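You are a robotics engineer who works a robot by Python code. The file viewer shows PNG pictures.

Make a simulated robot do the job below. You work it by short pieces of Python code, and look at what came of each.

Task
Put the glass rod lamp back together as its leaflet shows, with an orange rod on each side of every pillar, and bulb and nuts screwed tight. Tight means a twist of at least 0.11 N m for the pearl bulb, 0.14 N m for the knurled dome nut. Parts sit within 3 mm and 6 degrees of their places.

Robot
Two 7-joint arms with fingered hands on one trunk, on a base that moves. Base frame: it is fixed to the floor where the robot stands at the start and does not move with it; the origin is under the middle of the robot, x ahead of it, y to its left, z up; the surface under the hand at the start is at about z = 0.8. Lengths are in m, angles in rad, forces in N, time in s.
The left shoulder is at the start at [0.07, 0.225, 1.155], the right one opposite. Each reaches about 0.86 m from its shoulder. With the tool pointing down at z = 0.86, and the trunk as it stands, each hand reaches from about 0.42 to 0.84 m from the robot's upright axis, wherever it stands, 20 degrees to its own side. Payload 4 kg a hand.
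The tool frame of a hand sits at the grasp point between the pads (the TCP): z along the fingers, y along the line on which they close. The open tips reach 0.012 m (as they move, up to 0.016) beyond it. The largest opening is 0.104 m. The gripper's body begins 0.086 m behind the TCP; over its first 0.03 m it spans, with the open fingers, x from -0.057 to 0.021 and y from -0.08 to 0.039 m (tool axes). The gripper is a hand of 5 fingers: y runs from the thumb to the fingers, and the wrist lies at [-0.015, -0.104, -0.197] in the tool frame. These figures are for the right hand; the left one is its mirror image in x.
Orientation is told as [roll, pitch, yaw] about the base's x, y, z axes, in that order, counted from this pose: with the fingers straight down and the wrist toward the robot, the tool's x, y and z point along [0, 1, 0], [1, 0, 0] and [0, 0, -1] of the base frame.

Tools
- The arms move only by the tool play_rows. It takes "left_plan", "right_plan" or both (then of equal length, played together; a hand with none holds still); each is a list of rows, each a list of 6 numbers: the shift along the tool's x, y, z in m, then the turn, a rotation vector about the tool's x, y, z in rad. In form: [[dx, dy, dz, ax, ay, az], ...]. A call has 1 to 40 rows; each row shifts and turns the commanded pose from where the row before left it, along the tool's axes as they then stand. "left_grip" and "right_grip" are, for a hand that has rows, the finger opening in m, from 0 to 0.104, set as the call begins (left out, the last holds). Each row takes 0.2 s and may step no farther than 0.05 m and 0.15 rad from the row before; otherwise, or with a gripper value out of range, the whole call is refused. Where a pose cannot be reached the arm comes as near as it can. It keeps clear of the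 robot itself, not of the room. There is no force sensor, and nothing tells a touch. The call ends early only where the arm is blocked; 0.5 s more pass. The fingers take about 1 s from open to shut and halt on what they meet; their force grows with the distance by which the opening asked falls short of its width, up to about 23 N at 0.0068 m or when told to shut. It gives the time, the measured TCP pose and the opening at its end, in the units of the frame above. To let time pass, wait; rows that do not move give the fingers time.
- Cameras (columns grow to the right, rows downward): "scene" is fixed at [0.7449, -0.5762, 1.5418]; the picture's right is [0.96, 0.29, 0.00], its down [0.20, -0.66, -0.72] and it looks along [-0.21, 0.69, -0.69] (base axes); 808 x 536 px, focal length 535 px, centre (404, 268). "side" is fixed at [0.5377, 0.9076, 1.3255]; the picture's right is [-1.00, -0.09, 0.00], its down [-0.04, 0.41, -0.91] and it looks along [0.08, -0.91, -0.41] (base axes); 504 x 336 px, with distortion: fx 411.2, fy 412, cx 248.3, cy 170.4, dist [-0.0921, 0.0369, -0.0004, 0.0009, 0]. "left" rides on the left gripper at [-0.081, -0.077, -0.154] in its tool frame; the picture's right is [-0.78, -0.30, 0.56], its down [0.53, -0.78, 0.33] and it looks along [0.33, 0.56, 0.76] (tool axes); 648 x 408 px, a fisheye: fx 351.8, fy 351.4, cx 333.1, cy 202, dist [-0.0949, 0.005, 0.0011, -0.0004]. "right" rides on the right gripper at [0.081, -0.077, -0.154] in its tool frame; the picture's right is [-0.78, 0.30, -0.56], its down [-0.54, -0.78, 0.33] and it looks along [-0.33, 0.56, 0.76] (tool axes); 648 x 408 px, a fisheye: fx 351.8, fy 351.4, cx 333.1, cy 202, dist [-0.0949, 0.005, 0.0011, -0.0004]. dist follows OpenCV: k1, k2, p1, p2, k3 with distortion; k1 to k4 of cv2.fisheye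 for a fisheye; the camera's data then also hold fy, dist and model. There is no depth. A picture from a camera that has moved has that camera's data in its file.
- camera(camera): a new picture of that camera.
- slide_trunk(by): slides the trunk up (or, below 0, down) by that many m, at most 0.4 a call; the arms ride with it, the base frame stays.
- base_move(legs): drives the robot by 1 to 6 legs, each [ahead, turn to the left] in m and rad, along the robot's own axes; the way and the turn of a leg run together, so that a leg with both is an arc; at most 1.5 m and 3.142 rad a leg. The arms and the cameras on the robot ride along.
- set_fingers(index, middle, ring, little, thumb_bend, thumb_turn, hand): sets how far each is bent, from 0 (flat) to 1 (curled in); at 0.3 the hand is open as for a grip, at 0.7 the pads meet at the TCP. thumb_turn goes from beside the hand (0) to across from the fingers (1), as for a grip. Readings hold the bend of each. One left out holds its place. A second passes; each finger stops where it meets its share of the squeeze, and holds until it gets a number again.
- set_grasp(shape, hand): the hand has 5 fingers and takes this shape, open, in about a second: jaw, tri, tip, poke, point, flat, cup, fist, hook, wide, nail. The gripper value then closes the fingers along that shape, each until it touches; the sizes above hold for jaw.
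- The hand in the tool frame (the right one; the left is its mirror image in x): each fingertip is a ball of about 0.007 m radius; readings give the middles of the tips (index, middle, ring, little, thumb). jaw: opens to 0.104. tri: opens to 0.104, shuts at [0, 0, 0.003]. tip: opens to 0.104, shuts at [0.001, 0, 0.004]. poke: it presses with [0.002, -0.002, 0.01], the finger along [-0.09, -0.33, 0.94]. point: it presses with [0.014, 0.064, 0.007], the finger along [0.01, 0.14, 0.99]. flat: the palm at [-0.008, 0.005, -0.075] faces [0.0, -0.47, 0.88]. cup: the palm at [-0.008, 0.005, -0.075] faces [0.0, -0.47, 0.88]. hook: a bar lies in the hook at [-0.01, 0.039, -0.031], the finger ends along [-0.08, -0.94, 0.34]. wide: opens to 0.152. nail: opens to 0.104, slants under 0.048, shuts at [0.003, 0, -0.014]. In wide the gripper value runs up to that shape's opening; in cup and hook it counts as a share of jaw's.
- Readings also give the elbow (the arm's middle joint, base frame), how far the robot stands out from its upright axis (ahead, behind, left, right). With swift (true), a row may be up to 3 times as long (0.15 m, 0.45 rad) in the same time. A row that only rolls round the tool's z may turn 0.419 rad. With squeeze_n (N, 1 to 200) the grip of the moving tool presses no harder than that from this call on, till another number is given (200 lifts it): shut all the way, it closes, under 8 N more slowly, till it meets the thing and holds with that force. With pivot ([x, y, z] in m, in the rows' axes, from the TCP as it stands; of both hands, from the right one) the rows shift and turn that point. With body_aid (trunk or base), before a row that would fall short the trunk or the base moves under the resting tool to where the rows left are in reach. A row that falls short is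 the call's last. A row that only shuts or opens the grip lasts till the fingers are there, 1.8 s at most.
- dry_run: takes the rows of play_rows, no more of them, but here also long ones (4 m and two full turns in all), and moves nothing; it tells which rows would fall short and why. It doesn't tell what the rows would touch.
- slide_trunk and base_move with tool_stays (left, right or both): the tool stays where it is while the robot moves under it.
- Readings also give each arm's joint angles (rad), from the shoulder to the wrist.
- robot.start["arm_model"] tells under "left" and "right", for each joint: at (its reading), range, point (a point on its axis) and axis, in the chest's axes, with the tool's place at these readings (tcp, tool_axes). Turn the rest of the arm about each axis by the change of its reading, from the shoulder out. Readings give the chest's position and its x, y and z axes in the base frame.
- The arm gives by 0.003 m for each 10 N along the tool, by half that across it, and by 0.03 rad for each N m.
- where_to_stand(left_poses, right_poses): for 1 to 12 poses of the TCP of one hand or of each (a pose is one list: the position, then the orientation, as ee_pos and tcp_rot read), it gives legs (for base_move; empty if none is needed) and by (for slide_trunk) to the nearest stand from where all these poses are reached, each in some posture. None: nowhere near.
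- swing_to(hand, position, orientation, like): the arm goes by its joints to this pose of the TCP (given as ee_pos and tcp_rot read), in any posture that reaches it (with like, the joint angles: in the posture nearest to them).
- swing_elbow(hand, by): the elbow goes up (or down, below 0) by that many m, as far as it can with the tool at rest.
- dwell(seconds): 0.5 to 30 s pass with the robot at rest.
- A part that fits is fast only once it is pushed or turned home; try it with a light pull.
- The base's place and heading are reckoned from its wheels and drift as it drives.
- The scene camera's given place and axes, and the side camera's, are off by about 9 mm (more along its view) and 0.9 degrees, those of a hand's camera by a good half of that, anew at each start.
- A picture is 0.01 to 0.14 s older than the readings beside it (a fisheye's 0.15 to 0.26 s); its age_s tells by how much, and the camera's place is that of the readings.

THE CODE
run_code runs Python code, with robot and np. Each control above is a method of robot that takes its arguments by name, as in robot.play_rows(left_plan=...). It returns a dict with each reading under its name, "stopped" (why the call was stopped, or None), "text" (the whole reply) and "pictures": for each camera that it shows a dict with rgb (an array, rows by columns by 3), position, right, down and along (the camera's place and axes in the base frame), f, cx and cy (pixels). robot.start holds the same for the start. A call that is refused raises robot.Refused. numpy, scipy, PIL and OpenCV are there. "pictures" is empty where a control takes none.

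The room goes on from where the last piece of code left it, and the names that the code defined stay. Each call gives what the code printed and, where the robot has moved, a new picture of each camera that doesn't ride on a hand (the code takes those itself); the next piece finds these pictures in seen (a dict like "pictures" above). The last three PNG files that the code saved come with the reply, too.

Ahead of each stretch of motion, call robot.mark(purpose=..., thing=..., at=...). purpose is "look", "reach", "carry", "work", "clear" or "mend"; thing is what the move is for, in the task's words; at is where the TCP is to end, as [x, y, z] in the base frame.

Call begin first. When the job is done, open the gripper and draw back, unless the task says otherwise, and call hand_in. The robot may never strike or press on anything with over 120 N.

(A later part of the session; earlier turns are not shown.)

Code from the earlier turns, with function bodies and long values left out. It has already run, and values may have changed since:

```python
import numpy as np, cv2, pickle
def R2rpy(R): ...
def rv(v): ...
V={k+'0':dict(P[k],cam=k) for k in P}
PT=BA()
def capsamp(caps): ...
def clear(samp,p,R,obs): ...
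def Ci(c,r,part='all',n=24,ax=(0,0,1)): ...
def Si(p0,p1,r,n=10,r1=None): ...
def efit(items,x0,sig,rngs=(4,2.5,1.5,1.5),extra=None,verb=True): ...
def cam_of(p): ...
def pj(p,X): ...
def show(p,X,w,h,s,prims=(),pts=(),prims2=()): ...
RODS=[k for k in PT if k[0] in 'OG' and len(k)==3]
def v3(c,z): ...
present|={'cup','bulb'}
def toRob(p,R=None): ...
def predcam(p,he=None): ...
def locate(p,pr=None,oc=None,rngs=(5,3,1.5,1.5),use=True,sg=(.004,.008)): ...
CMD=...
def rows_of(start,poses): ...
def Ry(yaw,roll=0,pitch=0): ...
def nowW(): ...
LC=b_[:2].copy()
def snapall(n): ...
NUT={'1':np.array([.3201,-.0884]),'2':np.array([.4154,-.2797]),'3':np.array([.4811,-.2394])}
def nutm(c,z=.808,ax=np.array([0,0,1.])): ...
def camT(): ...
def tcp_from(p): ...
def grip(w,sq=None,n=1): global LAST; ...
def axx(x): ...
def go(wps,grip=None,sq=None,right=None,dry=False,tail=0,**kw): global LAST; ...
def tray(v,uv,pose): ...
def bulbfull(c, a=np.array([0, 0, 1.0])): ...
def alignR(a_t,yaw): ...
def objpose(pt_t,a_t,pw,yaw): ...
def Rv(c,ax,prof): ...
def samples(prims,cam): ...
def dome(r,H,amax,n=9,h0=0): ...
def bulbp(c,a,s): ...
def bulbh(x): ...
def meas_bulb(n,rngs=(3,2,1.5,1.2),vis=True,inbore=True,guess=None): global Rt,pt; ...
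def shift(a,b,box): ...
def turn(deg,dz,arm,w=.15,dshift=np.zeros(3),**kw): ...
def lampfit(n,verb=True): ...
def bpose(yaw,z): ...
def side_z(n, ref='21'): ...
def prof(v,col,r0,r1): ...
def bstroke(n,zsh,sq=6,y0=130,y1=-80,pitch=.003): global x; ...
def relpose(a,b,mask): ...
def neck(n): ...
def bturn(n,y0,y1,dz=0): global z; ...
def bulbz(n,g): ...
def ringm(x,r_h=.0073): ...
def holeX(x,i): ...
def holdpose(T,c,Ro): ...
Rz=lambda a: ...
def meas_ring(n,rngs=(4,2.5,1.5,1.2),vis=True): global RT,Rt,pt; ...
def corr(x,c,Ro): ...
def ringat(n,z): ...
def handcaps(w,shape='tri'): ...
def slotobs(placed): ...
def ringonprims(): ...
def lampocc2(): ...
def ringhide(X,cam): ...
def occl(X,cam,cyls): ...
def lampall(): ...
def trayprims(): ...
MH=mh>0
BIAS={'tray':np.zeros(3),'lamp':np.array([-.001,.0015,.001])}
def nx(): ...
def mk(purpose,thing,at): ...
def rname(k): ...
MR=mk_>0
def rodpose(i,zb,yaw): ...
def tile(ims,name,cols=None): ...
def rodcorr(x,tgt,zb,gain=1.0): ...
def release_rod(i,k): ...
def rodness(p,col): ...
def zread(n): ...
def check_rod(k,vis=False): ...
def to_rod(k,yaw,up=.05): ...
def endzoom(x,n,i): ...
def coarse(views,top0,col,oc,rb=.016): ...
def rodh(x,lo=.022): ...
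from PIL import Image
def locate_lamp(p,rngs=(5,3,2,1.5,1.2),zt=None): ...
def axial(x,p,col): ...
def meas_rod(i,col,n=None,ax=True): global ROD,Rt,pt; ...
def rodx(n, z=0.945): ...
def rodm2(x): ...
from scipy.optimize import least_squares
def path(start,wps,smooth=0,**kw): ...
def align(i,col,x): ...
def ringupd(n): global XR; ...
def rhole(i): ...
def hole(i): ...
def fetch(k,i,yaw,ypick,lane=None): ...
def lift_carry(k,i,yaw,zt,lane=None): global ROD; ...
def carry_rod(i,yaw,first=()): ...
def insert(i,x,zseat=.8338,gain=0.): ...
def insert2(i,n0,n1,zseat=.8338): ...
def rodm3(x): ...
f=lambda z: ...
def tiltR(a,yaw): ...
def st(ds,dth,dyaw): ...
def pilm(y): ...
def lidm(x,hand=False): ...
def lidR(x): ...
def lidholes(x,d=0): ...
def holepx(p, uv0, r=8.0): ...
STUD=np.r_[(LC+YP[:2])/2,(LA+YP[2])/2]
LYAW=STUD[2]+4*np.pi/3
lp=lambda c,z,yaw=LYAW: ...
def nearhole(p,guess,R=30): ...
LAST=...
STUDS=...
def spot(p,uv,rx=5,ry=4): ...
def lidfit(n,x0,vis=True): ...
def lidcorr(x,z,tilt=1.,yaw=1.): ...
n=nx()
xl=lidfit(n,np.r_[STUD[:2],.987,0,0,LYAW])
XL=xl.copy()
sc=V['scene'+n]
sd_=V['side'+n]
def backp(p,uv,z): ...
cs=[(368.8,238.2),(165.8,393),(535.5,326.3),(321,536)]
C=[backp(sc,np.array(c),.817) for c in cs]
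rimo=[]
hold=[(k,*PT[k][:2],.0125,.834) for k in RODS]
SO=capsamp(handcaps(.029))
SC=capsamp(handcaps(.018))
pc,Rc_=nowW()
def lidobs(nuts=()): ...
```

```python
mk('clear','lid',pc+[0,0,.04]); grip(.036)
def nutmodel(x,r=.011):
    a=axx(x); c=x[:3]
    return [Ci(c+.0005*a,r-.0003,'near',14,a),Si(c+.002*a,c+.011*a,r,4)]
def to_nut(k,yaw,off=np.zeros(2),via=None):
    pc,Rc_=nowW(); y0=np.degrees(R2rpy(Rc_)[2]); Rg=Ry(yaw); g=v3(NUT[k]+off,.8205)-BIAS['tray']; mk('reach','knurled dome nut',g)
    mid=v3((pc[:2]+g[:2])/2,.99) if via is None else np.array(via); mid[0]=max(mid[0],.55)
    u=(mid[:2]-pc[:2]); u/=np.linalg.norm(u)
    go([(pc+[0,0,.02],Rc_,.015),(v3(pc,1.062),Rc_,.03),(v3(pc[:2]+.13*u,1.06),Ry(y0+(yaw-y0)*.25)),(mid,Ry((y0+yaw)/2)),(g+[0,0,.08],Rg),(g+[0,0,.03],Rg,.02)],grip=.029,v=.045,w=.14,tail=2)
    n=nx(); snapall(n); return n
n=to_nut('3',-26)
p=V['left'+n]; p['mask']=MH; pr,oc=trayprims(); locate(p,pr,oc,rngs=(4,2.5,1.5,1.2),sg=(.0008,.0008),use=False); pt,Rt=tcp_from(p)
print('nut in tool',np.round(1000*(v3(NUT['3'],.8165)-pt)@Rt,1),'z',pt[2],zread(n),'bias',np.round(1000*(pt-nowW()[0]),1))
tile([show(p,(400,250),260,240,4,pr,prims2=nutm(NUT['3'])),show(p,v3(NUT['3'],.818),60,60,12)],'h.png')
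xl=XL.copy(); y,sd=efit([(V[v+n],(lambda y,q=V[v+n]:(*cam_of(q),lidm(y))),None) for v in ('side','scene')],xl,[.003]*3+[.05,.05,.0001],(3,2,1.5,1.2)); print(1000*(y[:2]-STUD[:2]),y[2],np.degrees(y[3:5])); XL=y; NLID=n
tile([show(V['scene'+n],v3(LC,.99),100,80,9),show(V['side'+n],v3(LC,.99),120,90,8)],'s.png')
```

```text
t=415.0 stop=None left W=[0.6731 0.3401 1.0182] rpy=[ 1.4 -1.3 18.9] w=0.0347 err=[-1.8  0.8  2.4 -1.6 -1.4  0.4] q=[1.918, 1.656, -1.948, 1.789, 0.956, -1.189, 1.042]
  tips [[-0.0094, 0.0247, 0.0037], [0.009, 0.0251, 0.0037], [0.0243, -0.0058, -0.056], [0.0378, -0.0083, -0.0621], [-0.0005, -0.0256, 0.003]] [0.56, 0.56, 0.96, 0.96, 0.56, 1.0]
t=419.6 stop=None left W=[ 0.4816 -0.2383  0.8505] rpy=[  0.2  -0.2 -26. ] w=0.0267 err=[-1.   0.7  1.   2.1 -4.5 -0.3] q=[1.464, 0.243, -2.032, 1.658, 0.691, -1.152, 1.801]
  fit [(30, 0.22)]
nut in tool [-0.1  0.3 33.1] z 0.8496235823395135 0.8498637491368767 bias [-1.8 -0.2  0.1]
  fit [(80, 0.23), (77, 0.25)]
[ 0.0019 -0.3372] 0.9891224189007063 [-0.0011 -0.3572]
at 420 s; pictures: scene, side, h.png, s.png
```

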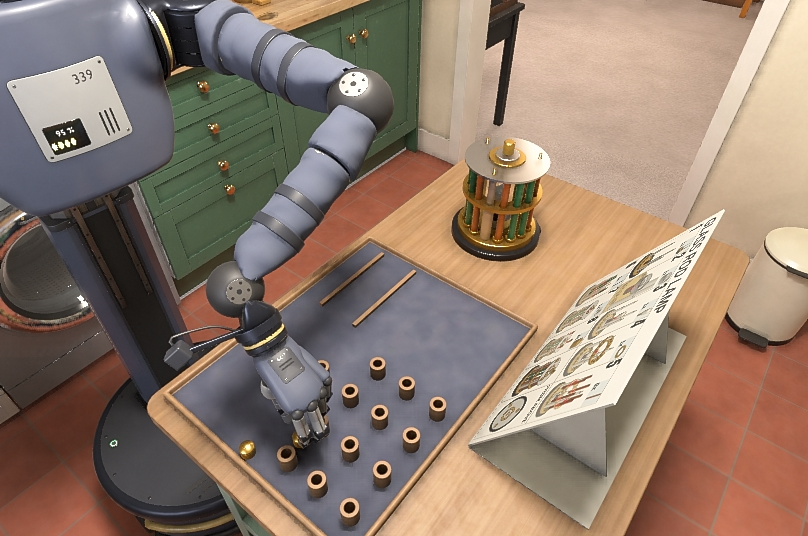

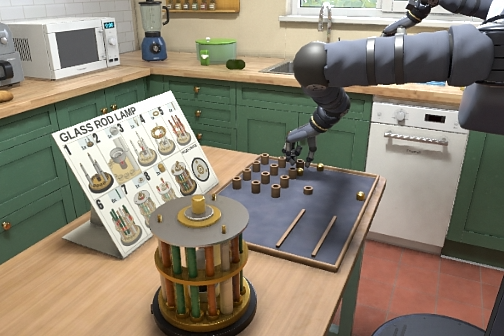

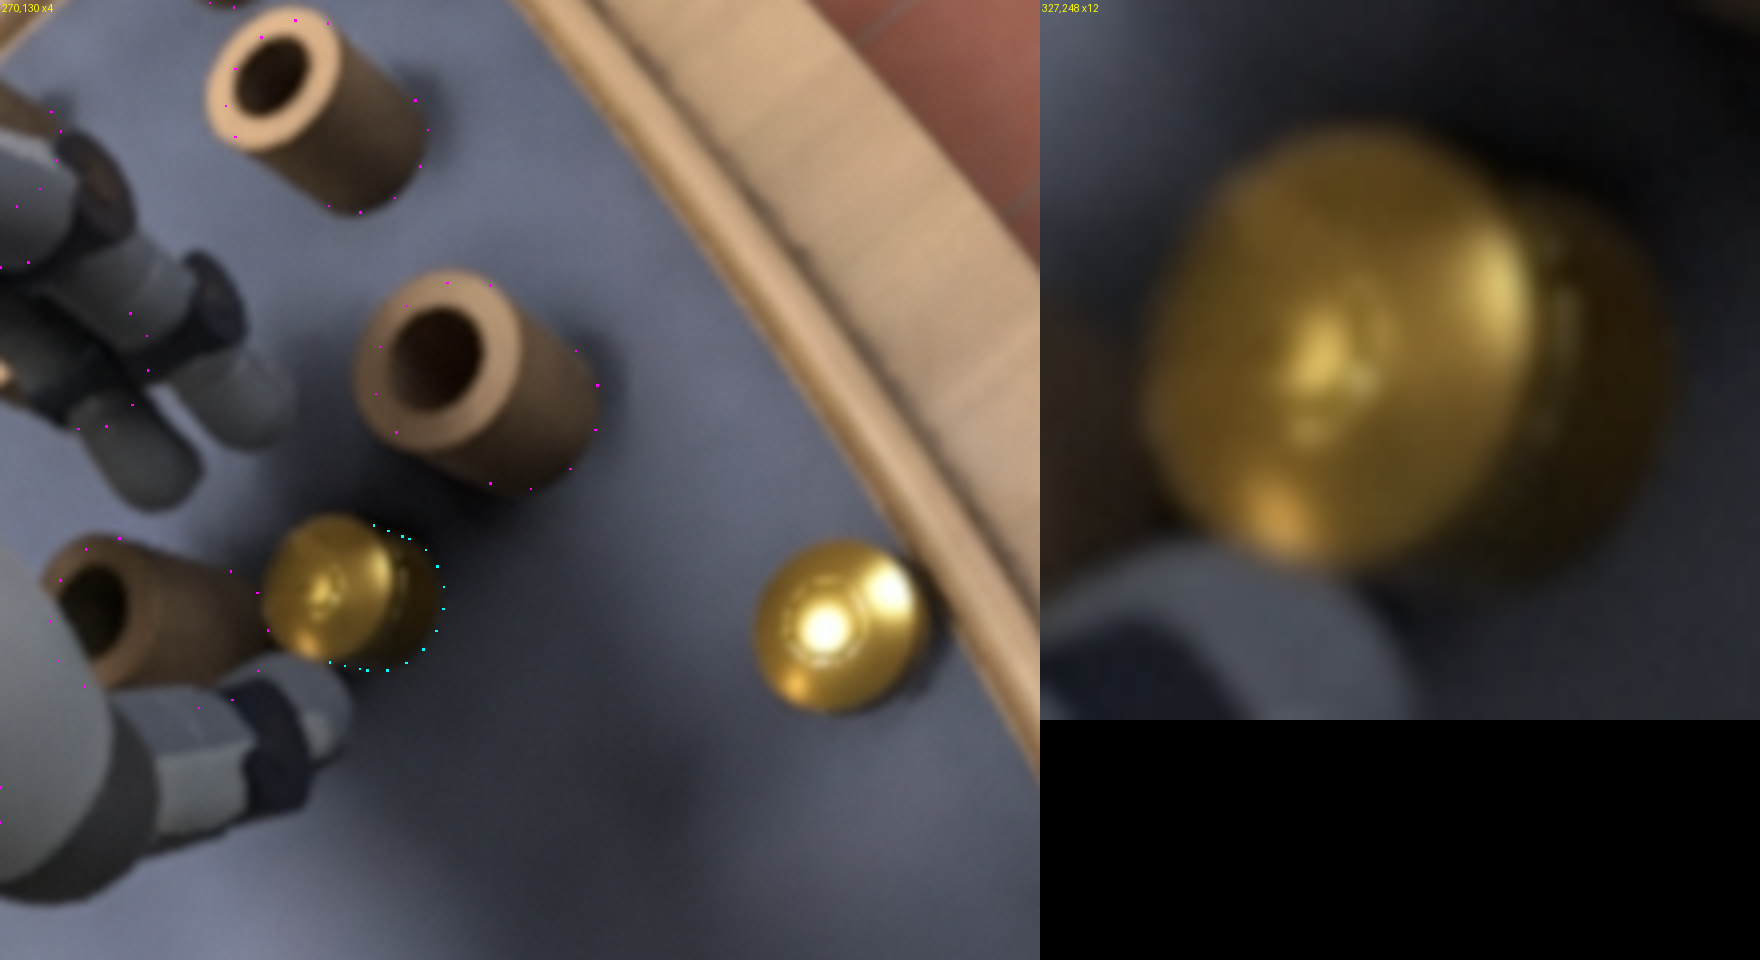

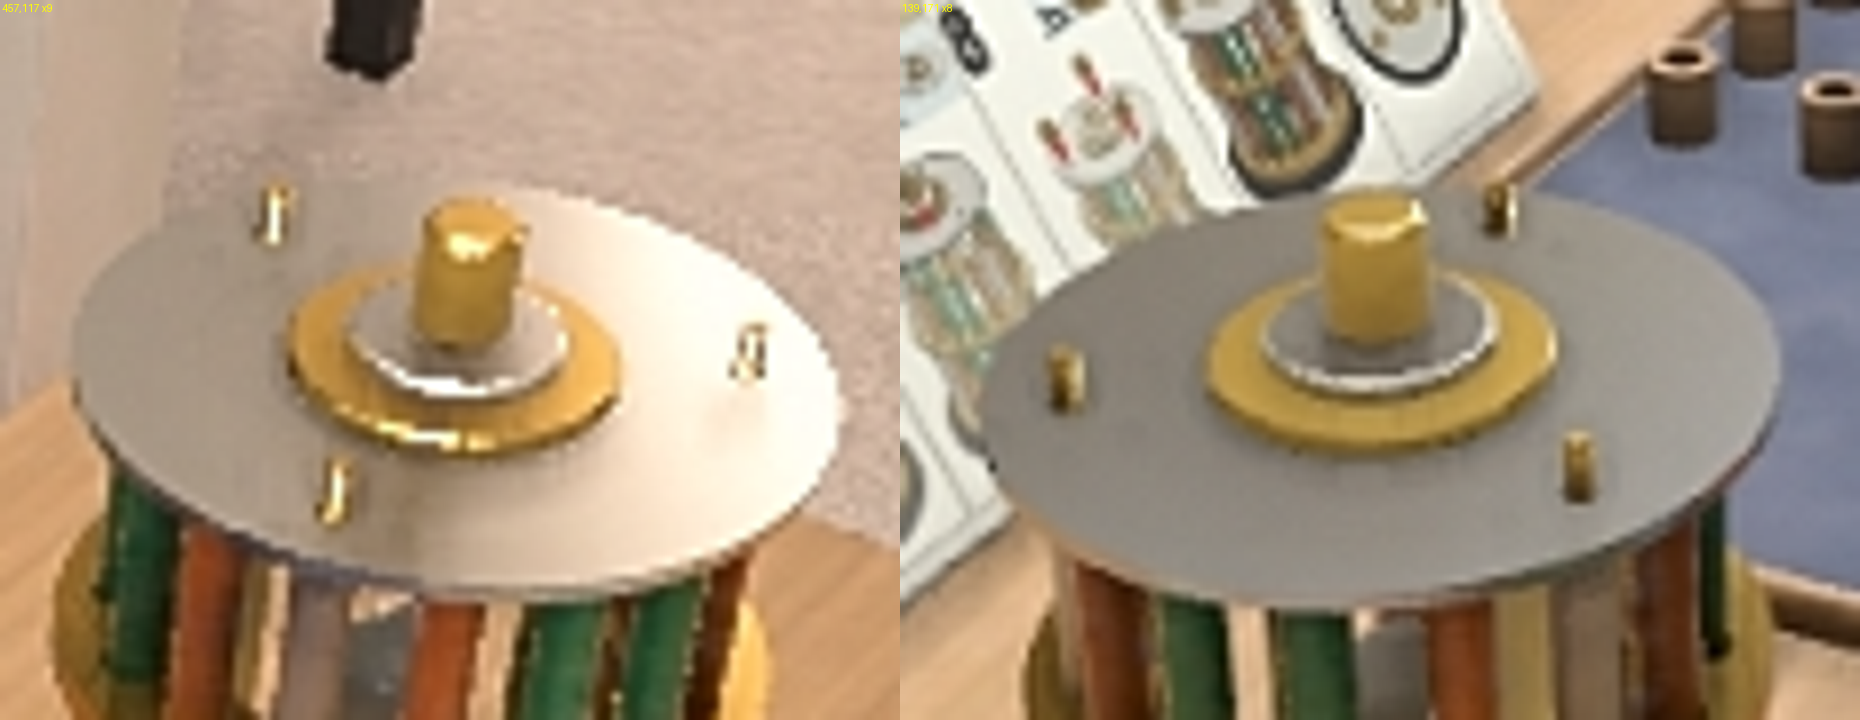

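```python
def nshape(y):
    c=v3(y[:2],.808); return [Ci(c,y[2],'near',16),Ci(c+[0,0,y[3]],y[2],'all',28)]
p['mask']=MR
for h0 in (.011,.013,.015):
    y,sd=efit([(dict(p,mask=None),lambda y:(*cam_of(p),nshape(y)),None)],np.r_[NUT['3'],.011,h0],[.002,.002,.001,.003],(4,3,2,1.5)); print(np.round(1000*(y-np.r_[NUT['3'],0,0]),2))
y2,sd=efit([(dict(p,mask=None),lambda y_:(*cam_of(p),[Ci(v3(y_[:2],.808+y[3]),y[2],'all',28)]),None)],NUT['2'].copy(),[.003,.003],(6,4,3,2,1.5)); print(1000*(y2-NUT['2']))
dm=[Ci(v3(y[:2],z),.0005,'all',3) for z in (.824,.827,.830)]
tile([show(p,v3(NUT['3'],.818),60,60,12,nshape(y),prims2=dm),show(p,v3(NUT['2'],.818),60,60,12,[Ci(v3(y2,.808+y[3]),y[2],'all',28)])],'h.png')
tile([show(V['side'+NLID],v3(NUT['1'],.818),20,20,24,nshape(np.r_[NUT['1'],y[2:]]),prims2=[Ci(v3(NUT['1'],z),.0005,'all',3) for z in (.824,.827,.830)]),show(V['scene'+NLID],v3(NUT['1'],.818),20,20,24,nshape(np.r_[NUT['1'],y[2:]]))],'s.png')
```

```text
fit [(27, 0.21)]
[ 0.45  0.37 10.81 10.92]
  fit [(44, 0.2)]
[ 0.77  0.5  11.05 15.24]
  fit [(44, 0.19)]
[ 0.76  0.49 11.05 15.26]
  fit [(28, 0.09)]
[0.4451 1.3357]
at 420 s; pictures: h.png, s.png
```

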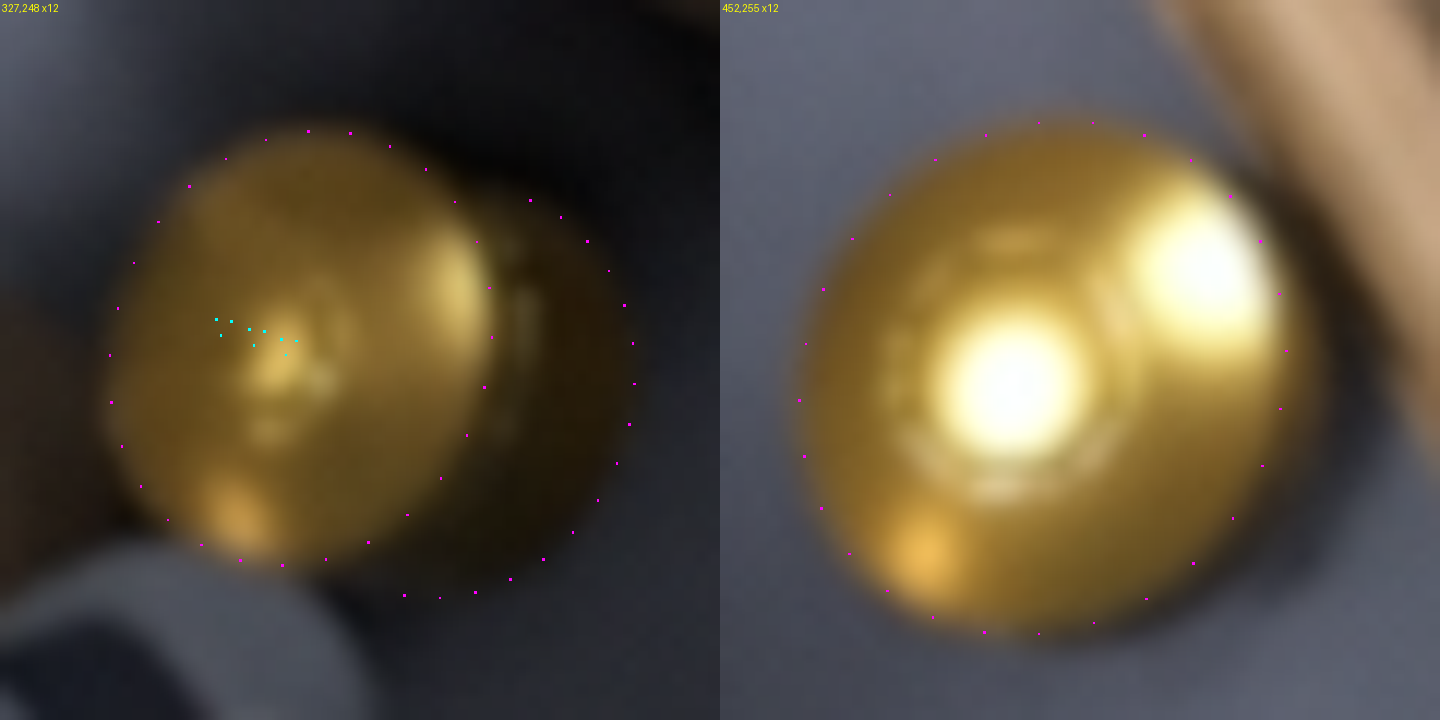

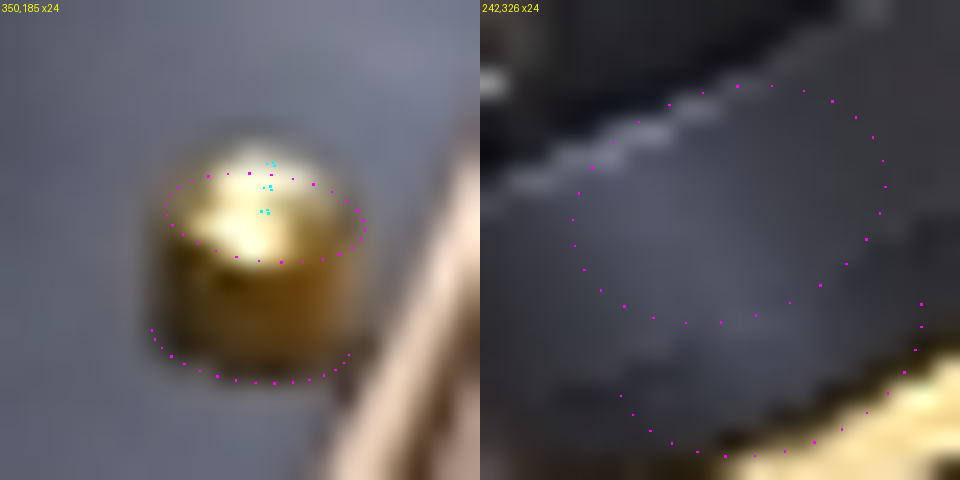

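```python
NUT['3']=y[:2].copy(); NUT['2']=y2.copy(); NR,NH=.011,.0152
def nutin(p,x0=None):
    # nut pose from the hand picture alone, in the tool frame
    ct,Rc=camT(); q=dict(p,mask=None)
    def mdl(x):
        a=np.array([x[3],x[4],-1.]); a/=np.linalg.norm(a); c=x[:3]
        return [Ci(c,NR,'near',16,a),Ci(c+NH*a,NR,'all',28,a)]
    return mdl
pc,Rc_=nowW(); tgt=v3(NUT['3'],.822)+Rt@[0,.0008,0]
go([(pc+(tgt-v3(pt,zread(n))),Rc_,.008)],tail=1)
n=nx(); snapall(n); p=V['left'+n]; p['mask']=MH; c_,R_=predcam(p); p['W']=(c_,R_); pt,Rt=tcp_from(p)
print('z',pt[2],zread(n))
y,sd=efit([(dict(p,mask=None),lambda y:(*cam_of(p),nshape(np.r_[y,NR,NH])),None)],NUT['3'].copy(),[.002,.002],(5,3,2,1.5)); print('nut in tool',np.round(1000*(v3(y,.818)-pt)@Rt,1))
show(p,(350,270),160,150,6,nshape(np.r_[y,NR,NH])).save('h.png')
```

```text
t=421.0 stop=None left W=[ 0.4819 -0.2393  0.8243] rpy=[  0.1  -0.2 -26. ] w=0.0267 err=[-2.5 -0.2  2.7  0.3 -3.6 -0.3] q=[1.424, 0.223, -2.061, 1.607, 0.653, -1.117, 1.824]
z 0.8228726646637766 0.8232910485285754
  fit [(44, 0.3)]
nut in tool [-0.7 -0.4  4.9]
at 421 s; pictures: scene, side, h.png
```

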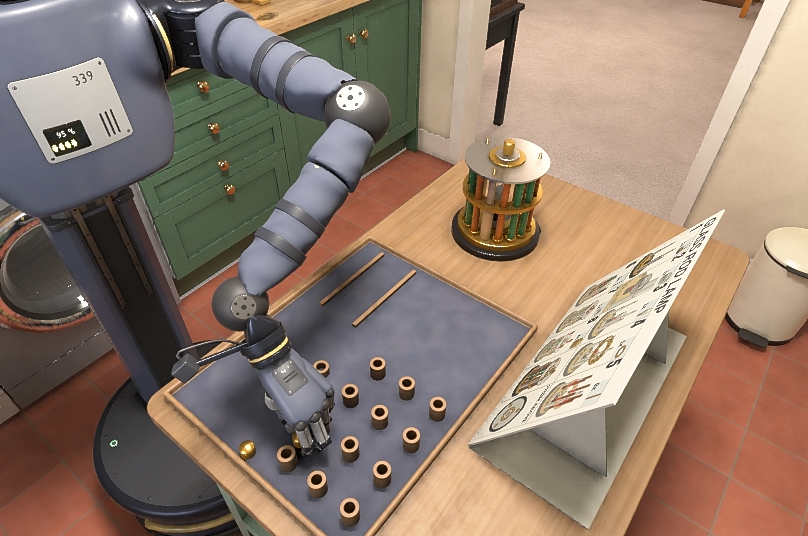

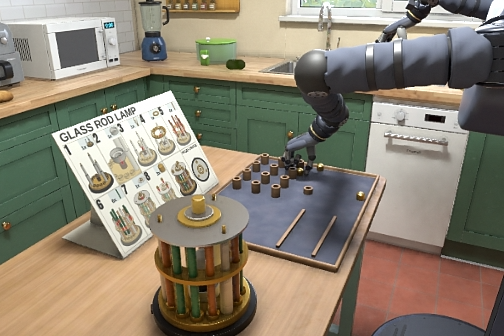

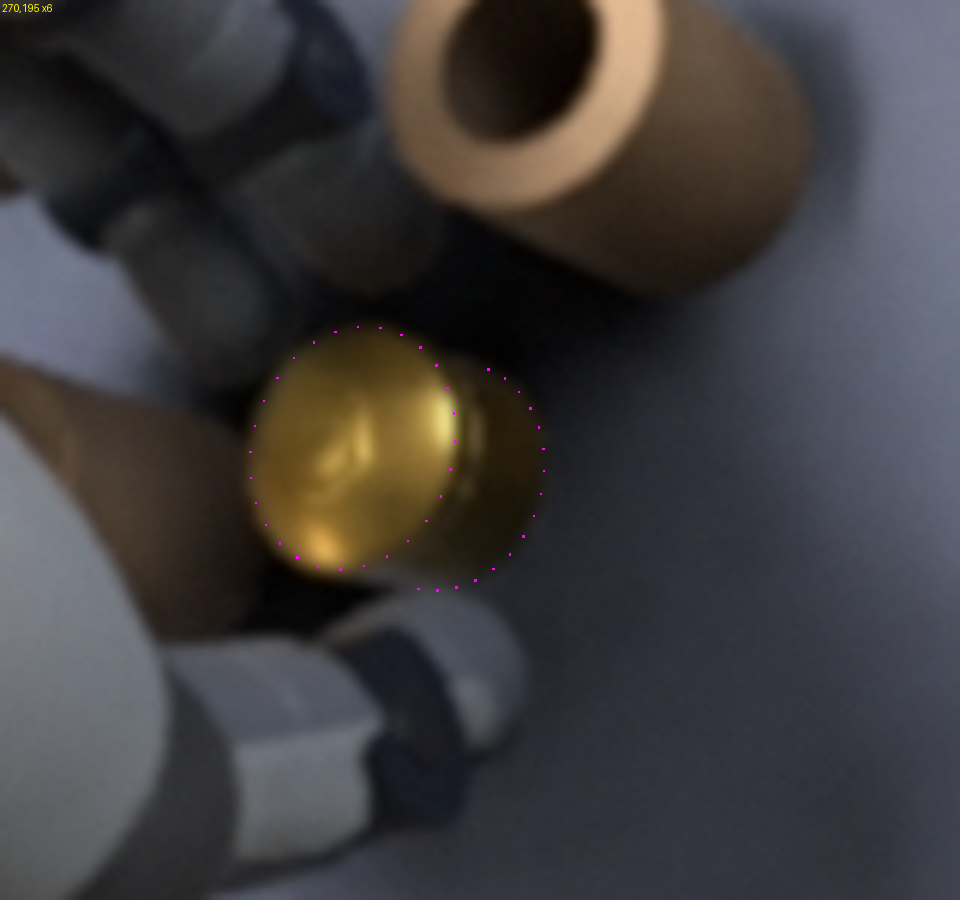

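```python
def carry_nut(j,yaw,NT,first=None):
    pc,Rc_=nowW(); y0=np.degrees(R2rpy(Rc_)[2]); Rg=Ry(yaw); g=v3(STUDS[j],1.0065)-Rg@NT-BIAS['lamp']; mk('carry','knurled dome nut',g)
    u=g[:2]-pc[:2]; L=np.linalg.norm(u); u/=L; e=LC-.14*(LC-pc[:2])/np.linalg.norm(LC-pc[:2])
    wps=[(pc+[0,0,.012],Rc_,.006),(pc+[0,0,.05],Rc_,.025)]+(first or [(v3(pc[:2]+u*L*.4,.98),Ry(y0+(yaw-y0)*.25))])+[(v3(e,1.06),Ry(y0+(yaw-y0)*.65)),(v3(g,1.055),Rg),(g+[0,0,.012],Rg,.02),(g,Rg,.008)]
    go(wps,v=.045,w=.145,tail=2); n=nx(); snapall(n); return n
r=grip(0,8,n=2); T=np.array(r['left_fingertips']); assert .026<T[:2,1].mean()-T[4,1]<.036
nG=nx(); snapall(nG)
NT=np.array([0,0.0005,zread(nG)-.808]); print(NT)
n=carry_nut(1,140,NT)
print(shift(V['left'+nG],V['left'+n],(312,248,348,288)),LAST['left_fingertips'])
tile([show(V['left'+nG],(350,270),130,110,6),show(V['left'+n],(350,270),130,110,6)],'h.png')
tile([show(V['scene'+n],v3(STUDS[1],1.01),50,50,14),show(V['side'+n],v3(STUDS[1],1.01),50,50,14)],'s.png')
Image.fromarray(V['left'+n]['rgb']).resize((1296,816),Image.LANCZOS).save('l.png')
```

```text
t=422.3 stop=None left W=[ 0.4819 -0.2391  0.8244] rpy=[  0.1  -0.2 -26. ] w=0.013 err=[-2.5 -0.   2.8  0.3 -3.6 -0.3] q=[1.424, 0.223, -2.061, 1.607, 0.653, -1.117, 1.824]
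  tips [[-0.0083, 0.0139, 0.0042], [0.0085, 0.0127, 0.0035], [0.0252, -0.0073, -0.0596], [0.036, -0.0079, -0.0648], [0.0015, -0.0147, 0.0032]] [0.64, 0.66, 0.98, 0.99, 0.65, 1.0]
[0.     0.0005 0.0153]
t=428.5 stop=None left W=[0.6543 0.2804 1.0205] rpy=[  0.1  -0.  139.9] w=0.0116 err=[-3.9  1.3  0.2 -0.3  1.4 -2.6] q=[1.89, 0.972, -2.22, 1.091, 1.77, -1.955, 2.908]
(array([ 0.43, -0.2 ]), 0.466) [[-0.0083, 0.0139, 0.0042], [0.009, 0.0127, 0.0043], [0.0256, -0.0049, -0.065], [0.0364, -0.0061, -0.0695], [0.0015, -0.0147, 0.0032]]
at 429 s; pictures: scene, side, h.png, s.png, l.png
```

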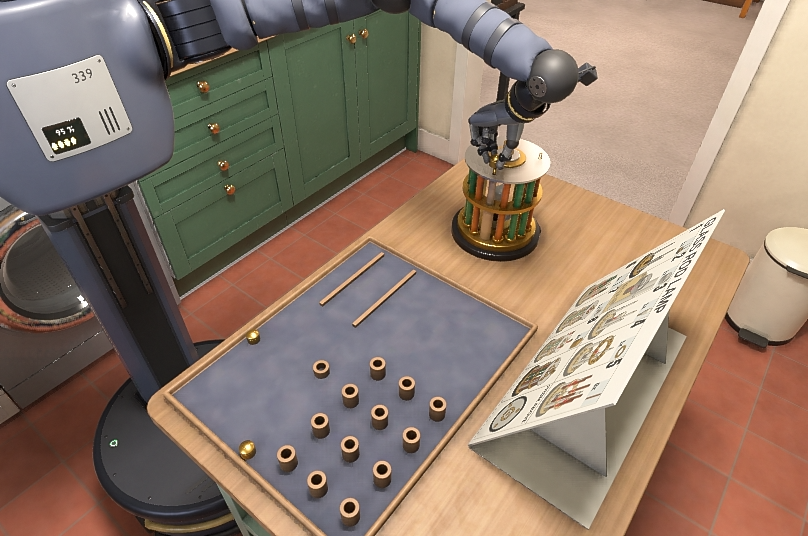

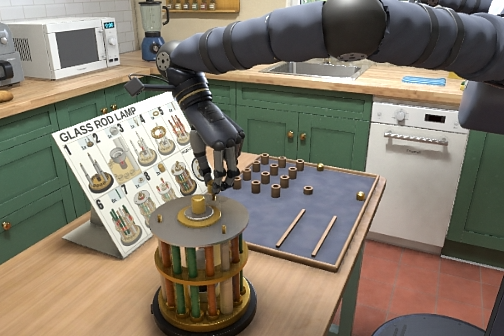

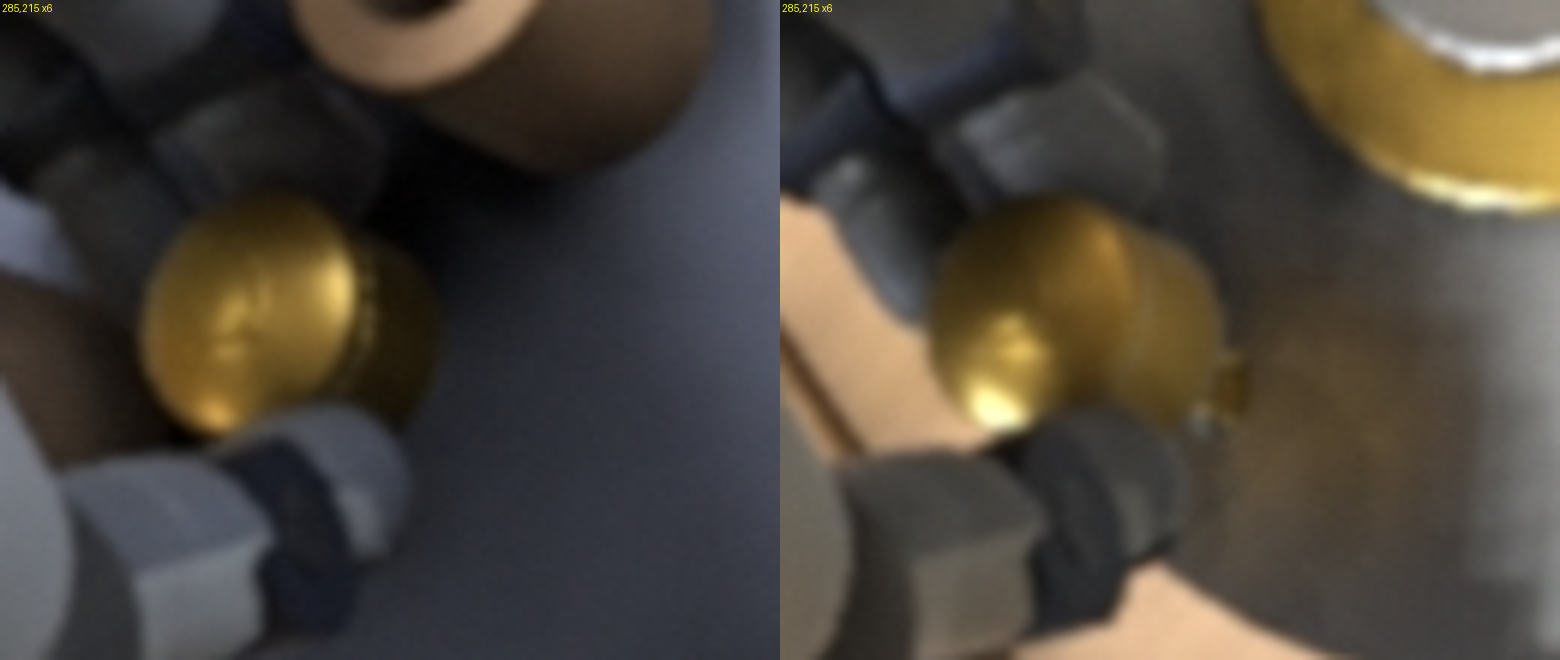

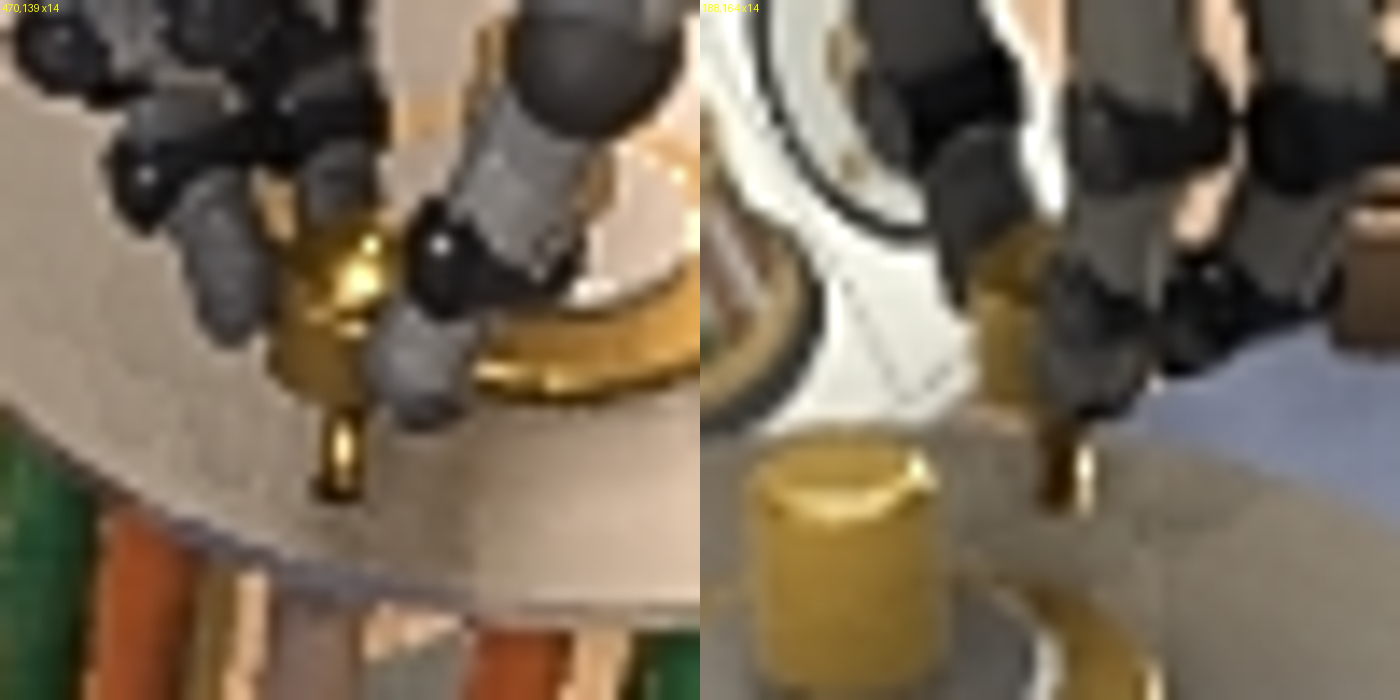

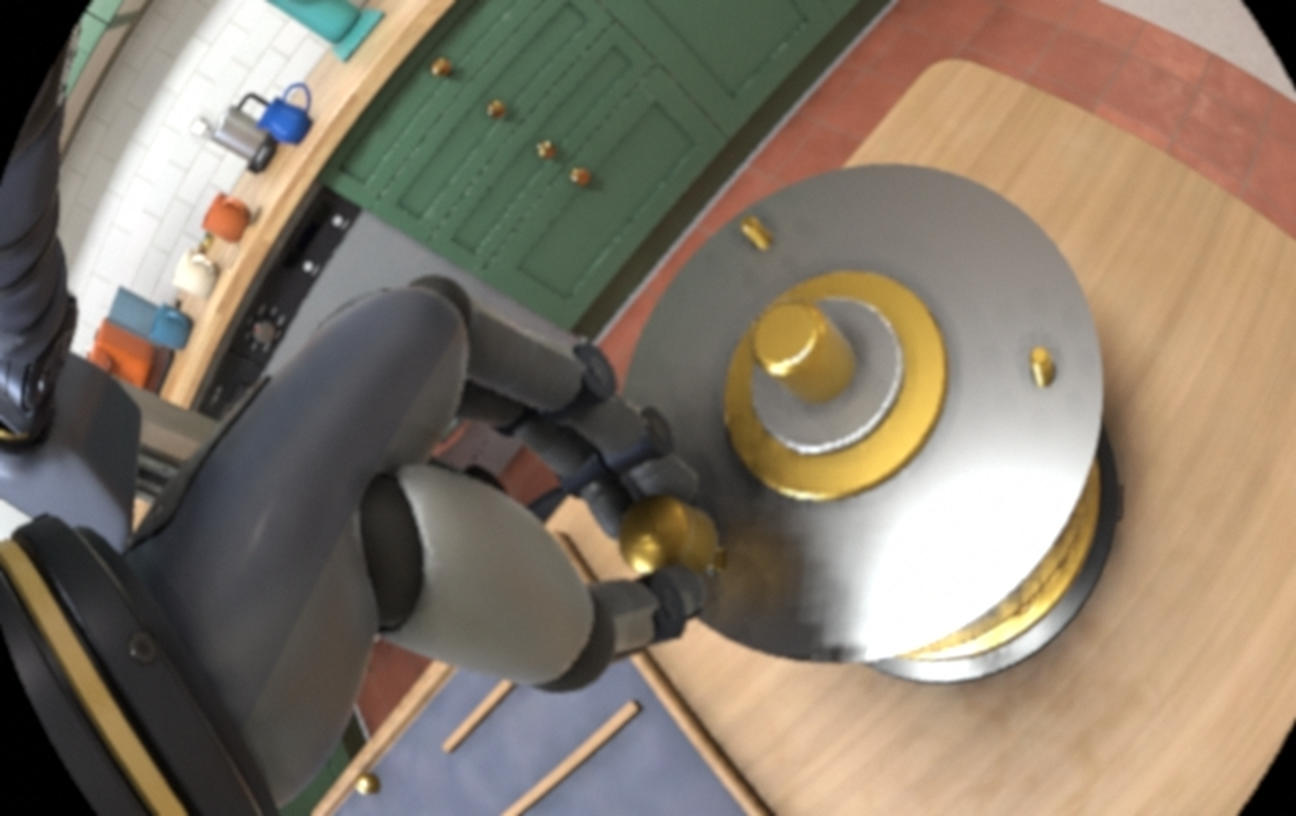

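```python
LZ=.9890; LT=.0035; nuts_on=set()
XLm=np.r_[XL[:2],LZ,0,0,LYAW]
def locate_lid(p,zt=None,skip=()):
    c0,Rc=predcam(p); p['W']=(c0,Rc)
    if zt is not None: c0=c0+[0,0,zt-tcp_from(p)[0][2]]
    def fn(x):
        c=XLm[:3]; pr=[Ci(c,.0825+x[6],'far',36),Ci(c-[0,0,LT],.0822+x[7],'near',36),Ci(c+[0,0,.0042],.0359+x[8],'far',16),Ci(c,.0359+x[9],'near',16),Si(c+[0,0,.014],c+[0,0,.033],.0106+x[10],5),Ci(v3(LC,.803),.0944+x[11],'near',24)]
        for j in range(3):
            if j in skip: continue
            if j in nuts_on: pr+=[Ci(v3(STUDS[j],LZ+NH),NR,'all',16)]
            else: pr+=[Si(v3(STUDS[j],.991),v3(STUDS[j],.999),.0025,4),Ci(v3(STUDS[j],1.0005),.0022,'far',4)]
        return c0+x[:3],rv(x[3:6])@Rc,pr
    oc=[(*XLm[:2],.082,LZ-.004,LZ-.0005),(*XLm[:2],.0105,LZ,LZ+.035)]
    x,sd=efit([(p,fn,[oc[1]])],np.zeros(12),[.0012,.0012,.0003 if zt is not None else .001]+[.001]*3+[.0004]*5+[.001],(6,4,2.5,1.5,1.2),verb=False); p['W']=fn(x)[:2]; p['lpr']=fn(x)[2]; return x
def nutw(x,full=True):
    a=axx(x); c=x[:3]
    return [Ci(c,NR,'near',16,a)]+([Ci(c+NH*a,NR,'all',28,a)] if full else [Si(c+.002*a,c+.012*a,NR,4)])
def meas_nut(j,n,NT,vis=True):
    global pt,Rt
    p=V['left'+n]; p['mask']=MR; dx=locate_lid(p,zread(n)+.0005,skip=(j,)); pt,Rt=tcp_from(p); q=dict(p,mask=None)
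    x0=np.r_[pt+Rt@NT,0,0]
    xh,sd=efit([(q,lambda x:(*cam_of(q),nutw(x)),None)],x0,[.0015,.0015,.0007,.03,.03],(4,3,2,1.5,1.2))
    x,sd=efit([(q,lambda x:(*cam_of(q),nutw(x)),None)]+[(V[v+n],(lambda x,r=V[v+n]:(*cam_of(r),nutw(x,False))),None) for v in ('scene','side')],xh,[.001,.001,.001,.03,.03],(1.5,1.2))
    for nm,y in (('hand',xh),('all',x)): print(nm,'nut-stud',np.round(1000*(y[:2]-STUDS[j][:2]),1),'zb',round(y[2],4),'tilt',np.round(np.degrees(y[3:]),1),'in tool',np.round(1000*(y[:3]-pt)@Rt,1))
    print('cam',np.round(1000*dx[:6],1),'bias',np.round(1000*(pt-nowW()[0]),1))
    st_=[Si(v3(STUDS[j],.99),v3(STUDS[j],1.001),.0025,5),Ci(v3(STUDS[j],LZ),.0036,'near',7)]
    if vis:
        tile([show(q,(345,272),80,80,8,nutw(x),prims2=st_),show(V['scene'+n],x[:3],32,40,16,nutw(x),prims2=st_),show(V['side'+n],x[:3],32,40,16,nutw(x),prims2=st_)],'h.png')
        show(p,v3(LC,LZ),300,290,3.5,p['lpr']).save('l.png')
    return x
xn=meas_nut(1,n,NT)
```

```text
fit [(35, 0.21)]
  fit [(36, 0.22), (20, 0.28), (23, 0.36)]
hand nut-stud [-2.4  0.8] zb 1.0054 tilt [-0.1  1.2] in tool [ 0.4  1.7 15.1]
all nut-stud [-1.1  0.7] zb 1.007 tilt [-0.7  2.1] in tool [-0.3  0.6 13.5]
cam [-0.1  0.8  0.1  0.2  0.3  0.3] bias [-3.2  1.4  0.2]
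at 429 s; pictures: h.png, l.png
```

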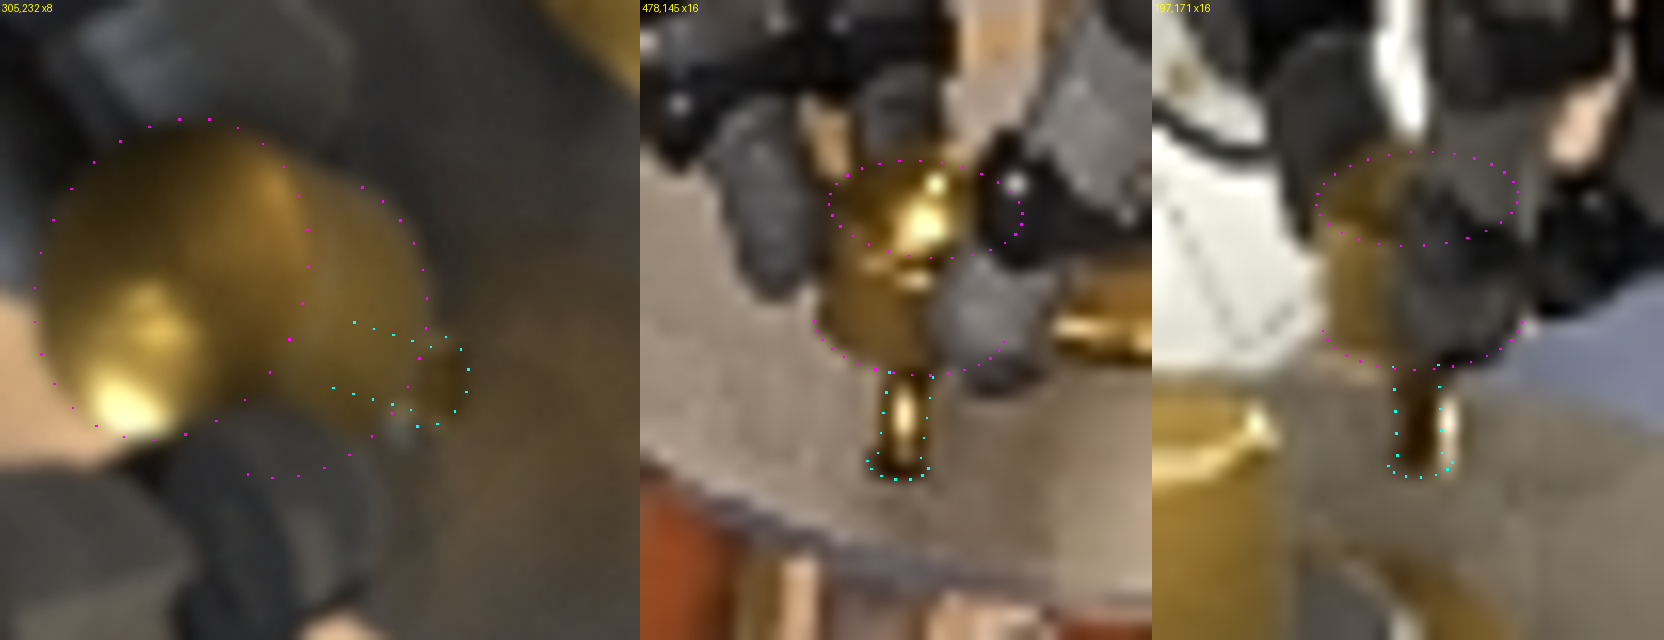

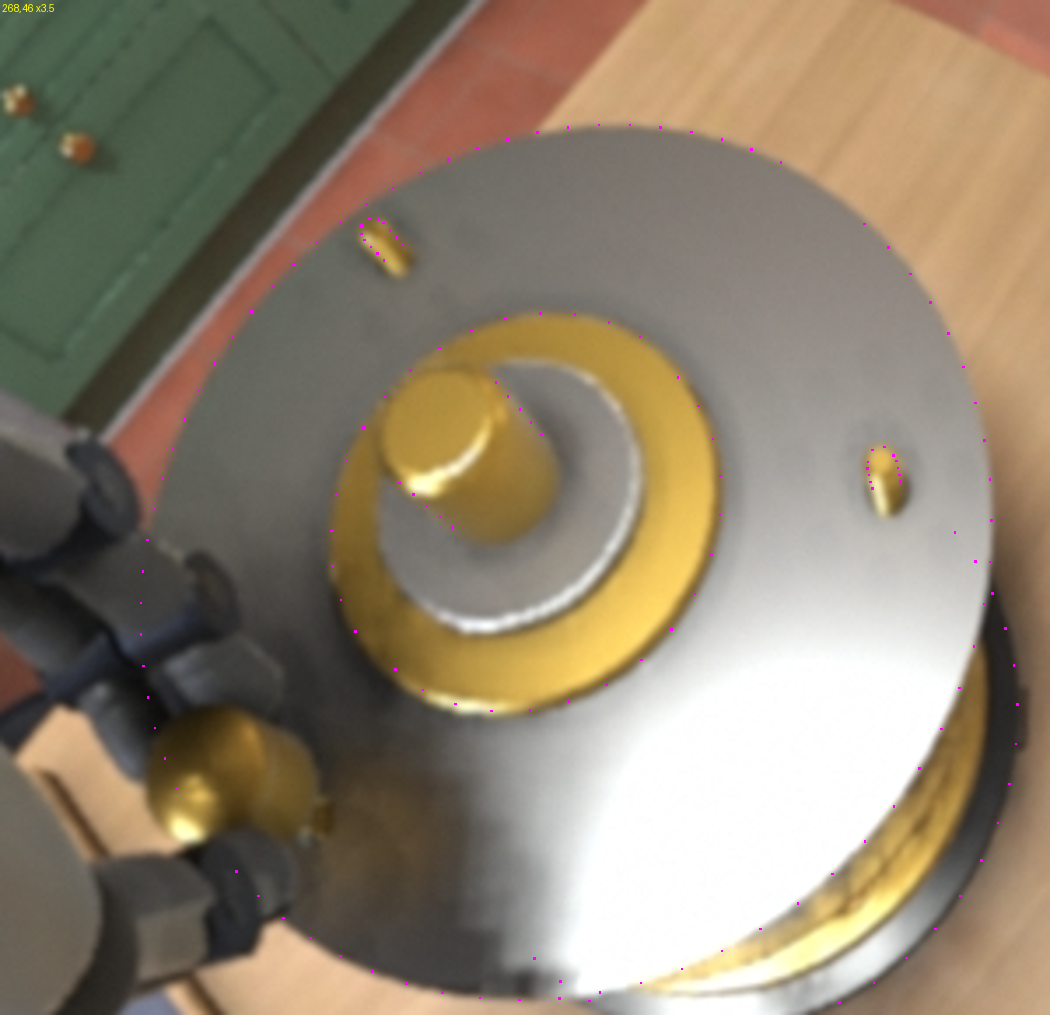

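```python
pc,Rc_=nowW(); nH=n; e=np.array([.0014,-.0009]); NT=(xn[:3]-pt)@Rt*.6+NT*.4
go([(pc+np.r_[e,-.003],Rc_,.002),(pc+np.r_[e,-.0095],Rc_,.002)],tail=2); n=nx(); snapall(n)
print(shift(V['left'+nH],V['left'+n],(310,248,358,288)),LAST['left_fingertips'])
xn=meas_nut(1,n,NT)
```

```text
t=430.2 stop=None left W=[0.6567 0.2794 1.0123] rpy=[  0.2  -0.  139.9] w=0.0132 err=[-2.9  1.2  1.5 -1.8  2.7 -2.6] q=[1.868, 0.965, -2.215, 1.08, 1.772, -1.939, 2.908]
(array([ 0.04, -0.82]), 0.984) [[-0.0083, 0.0139, 0.0042], [0.0092, 0.0122, 0.0033], [0.0256, -0.0049, -0.065], [0.0364, -0.0061, -0.0695], [0.0001, -0.0154, 0.0028]]
  fit [(35, 0.27)]
  fit [(33, 0.27), (18, 0.41), (23, 0.23)]
hand nut-stud [-0.8 -0.3] zb 0.9978 tilt [1.4 1.8] in tool [ 0.1  1.9 14.4]
all nut-stud [-0.5 -0.3] zb 0.9983 tilt [1.4 2.3] in tool [-0.1  1.6 13.9]
cam [0.2 0.  0.1 0.6 0.2 0.3] bias [-3.1  0.8  1.4]
at 430 s; pictures: scene, side, h.png, l.png
```

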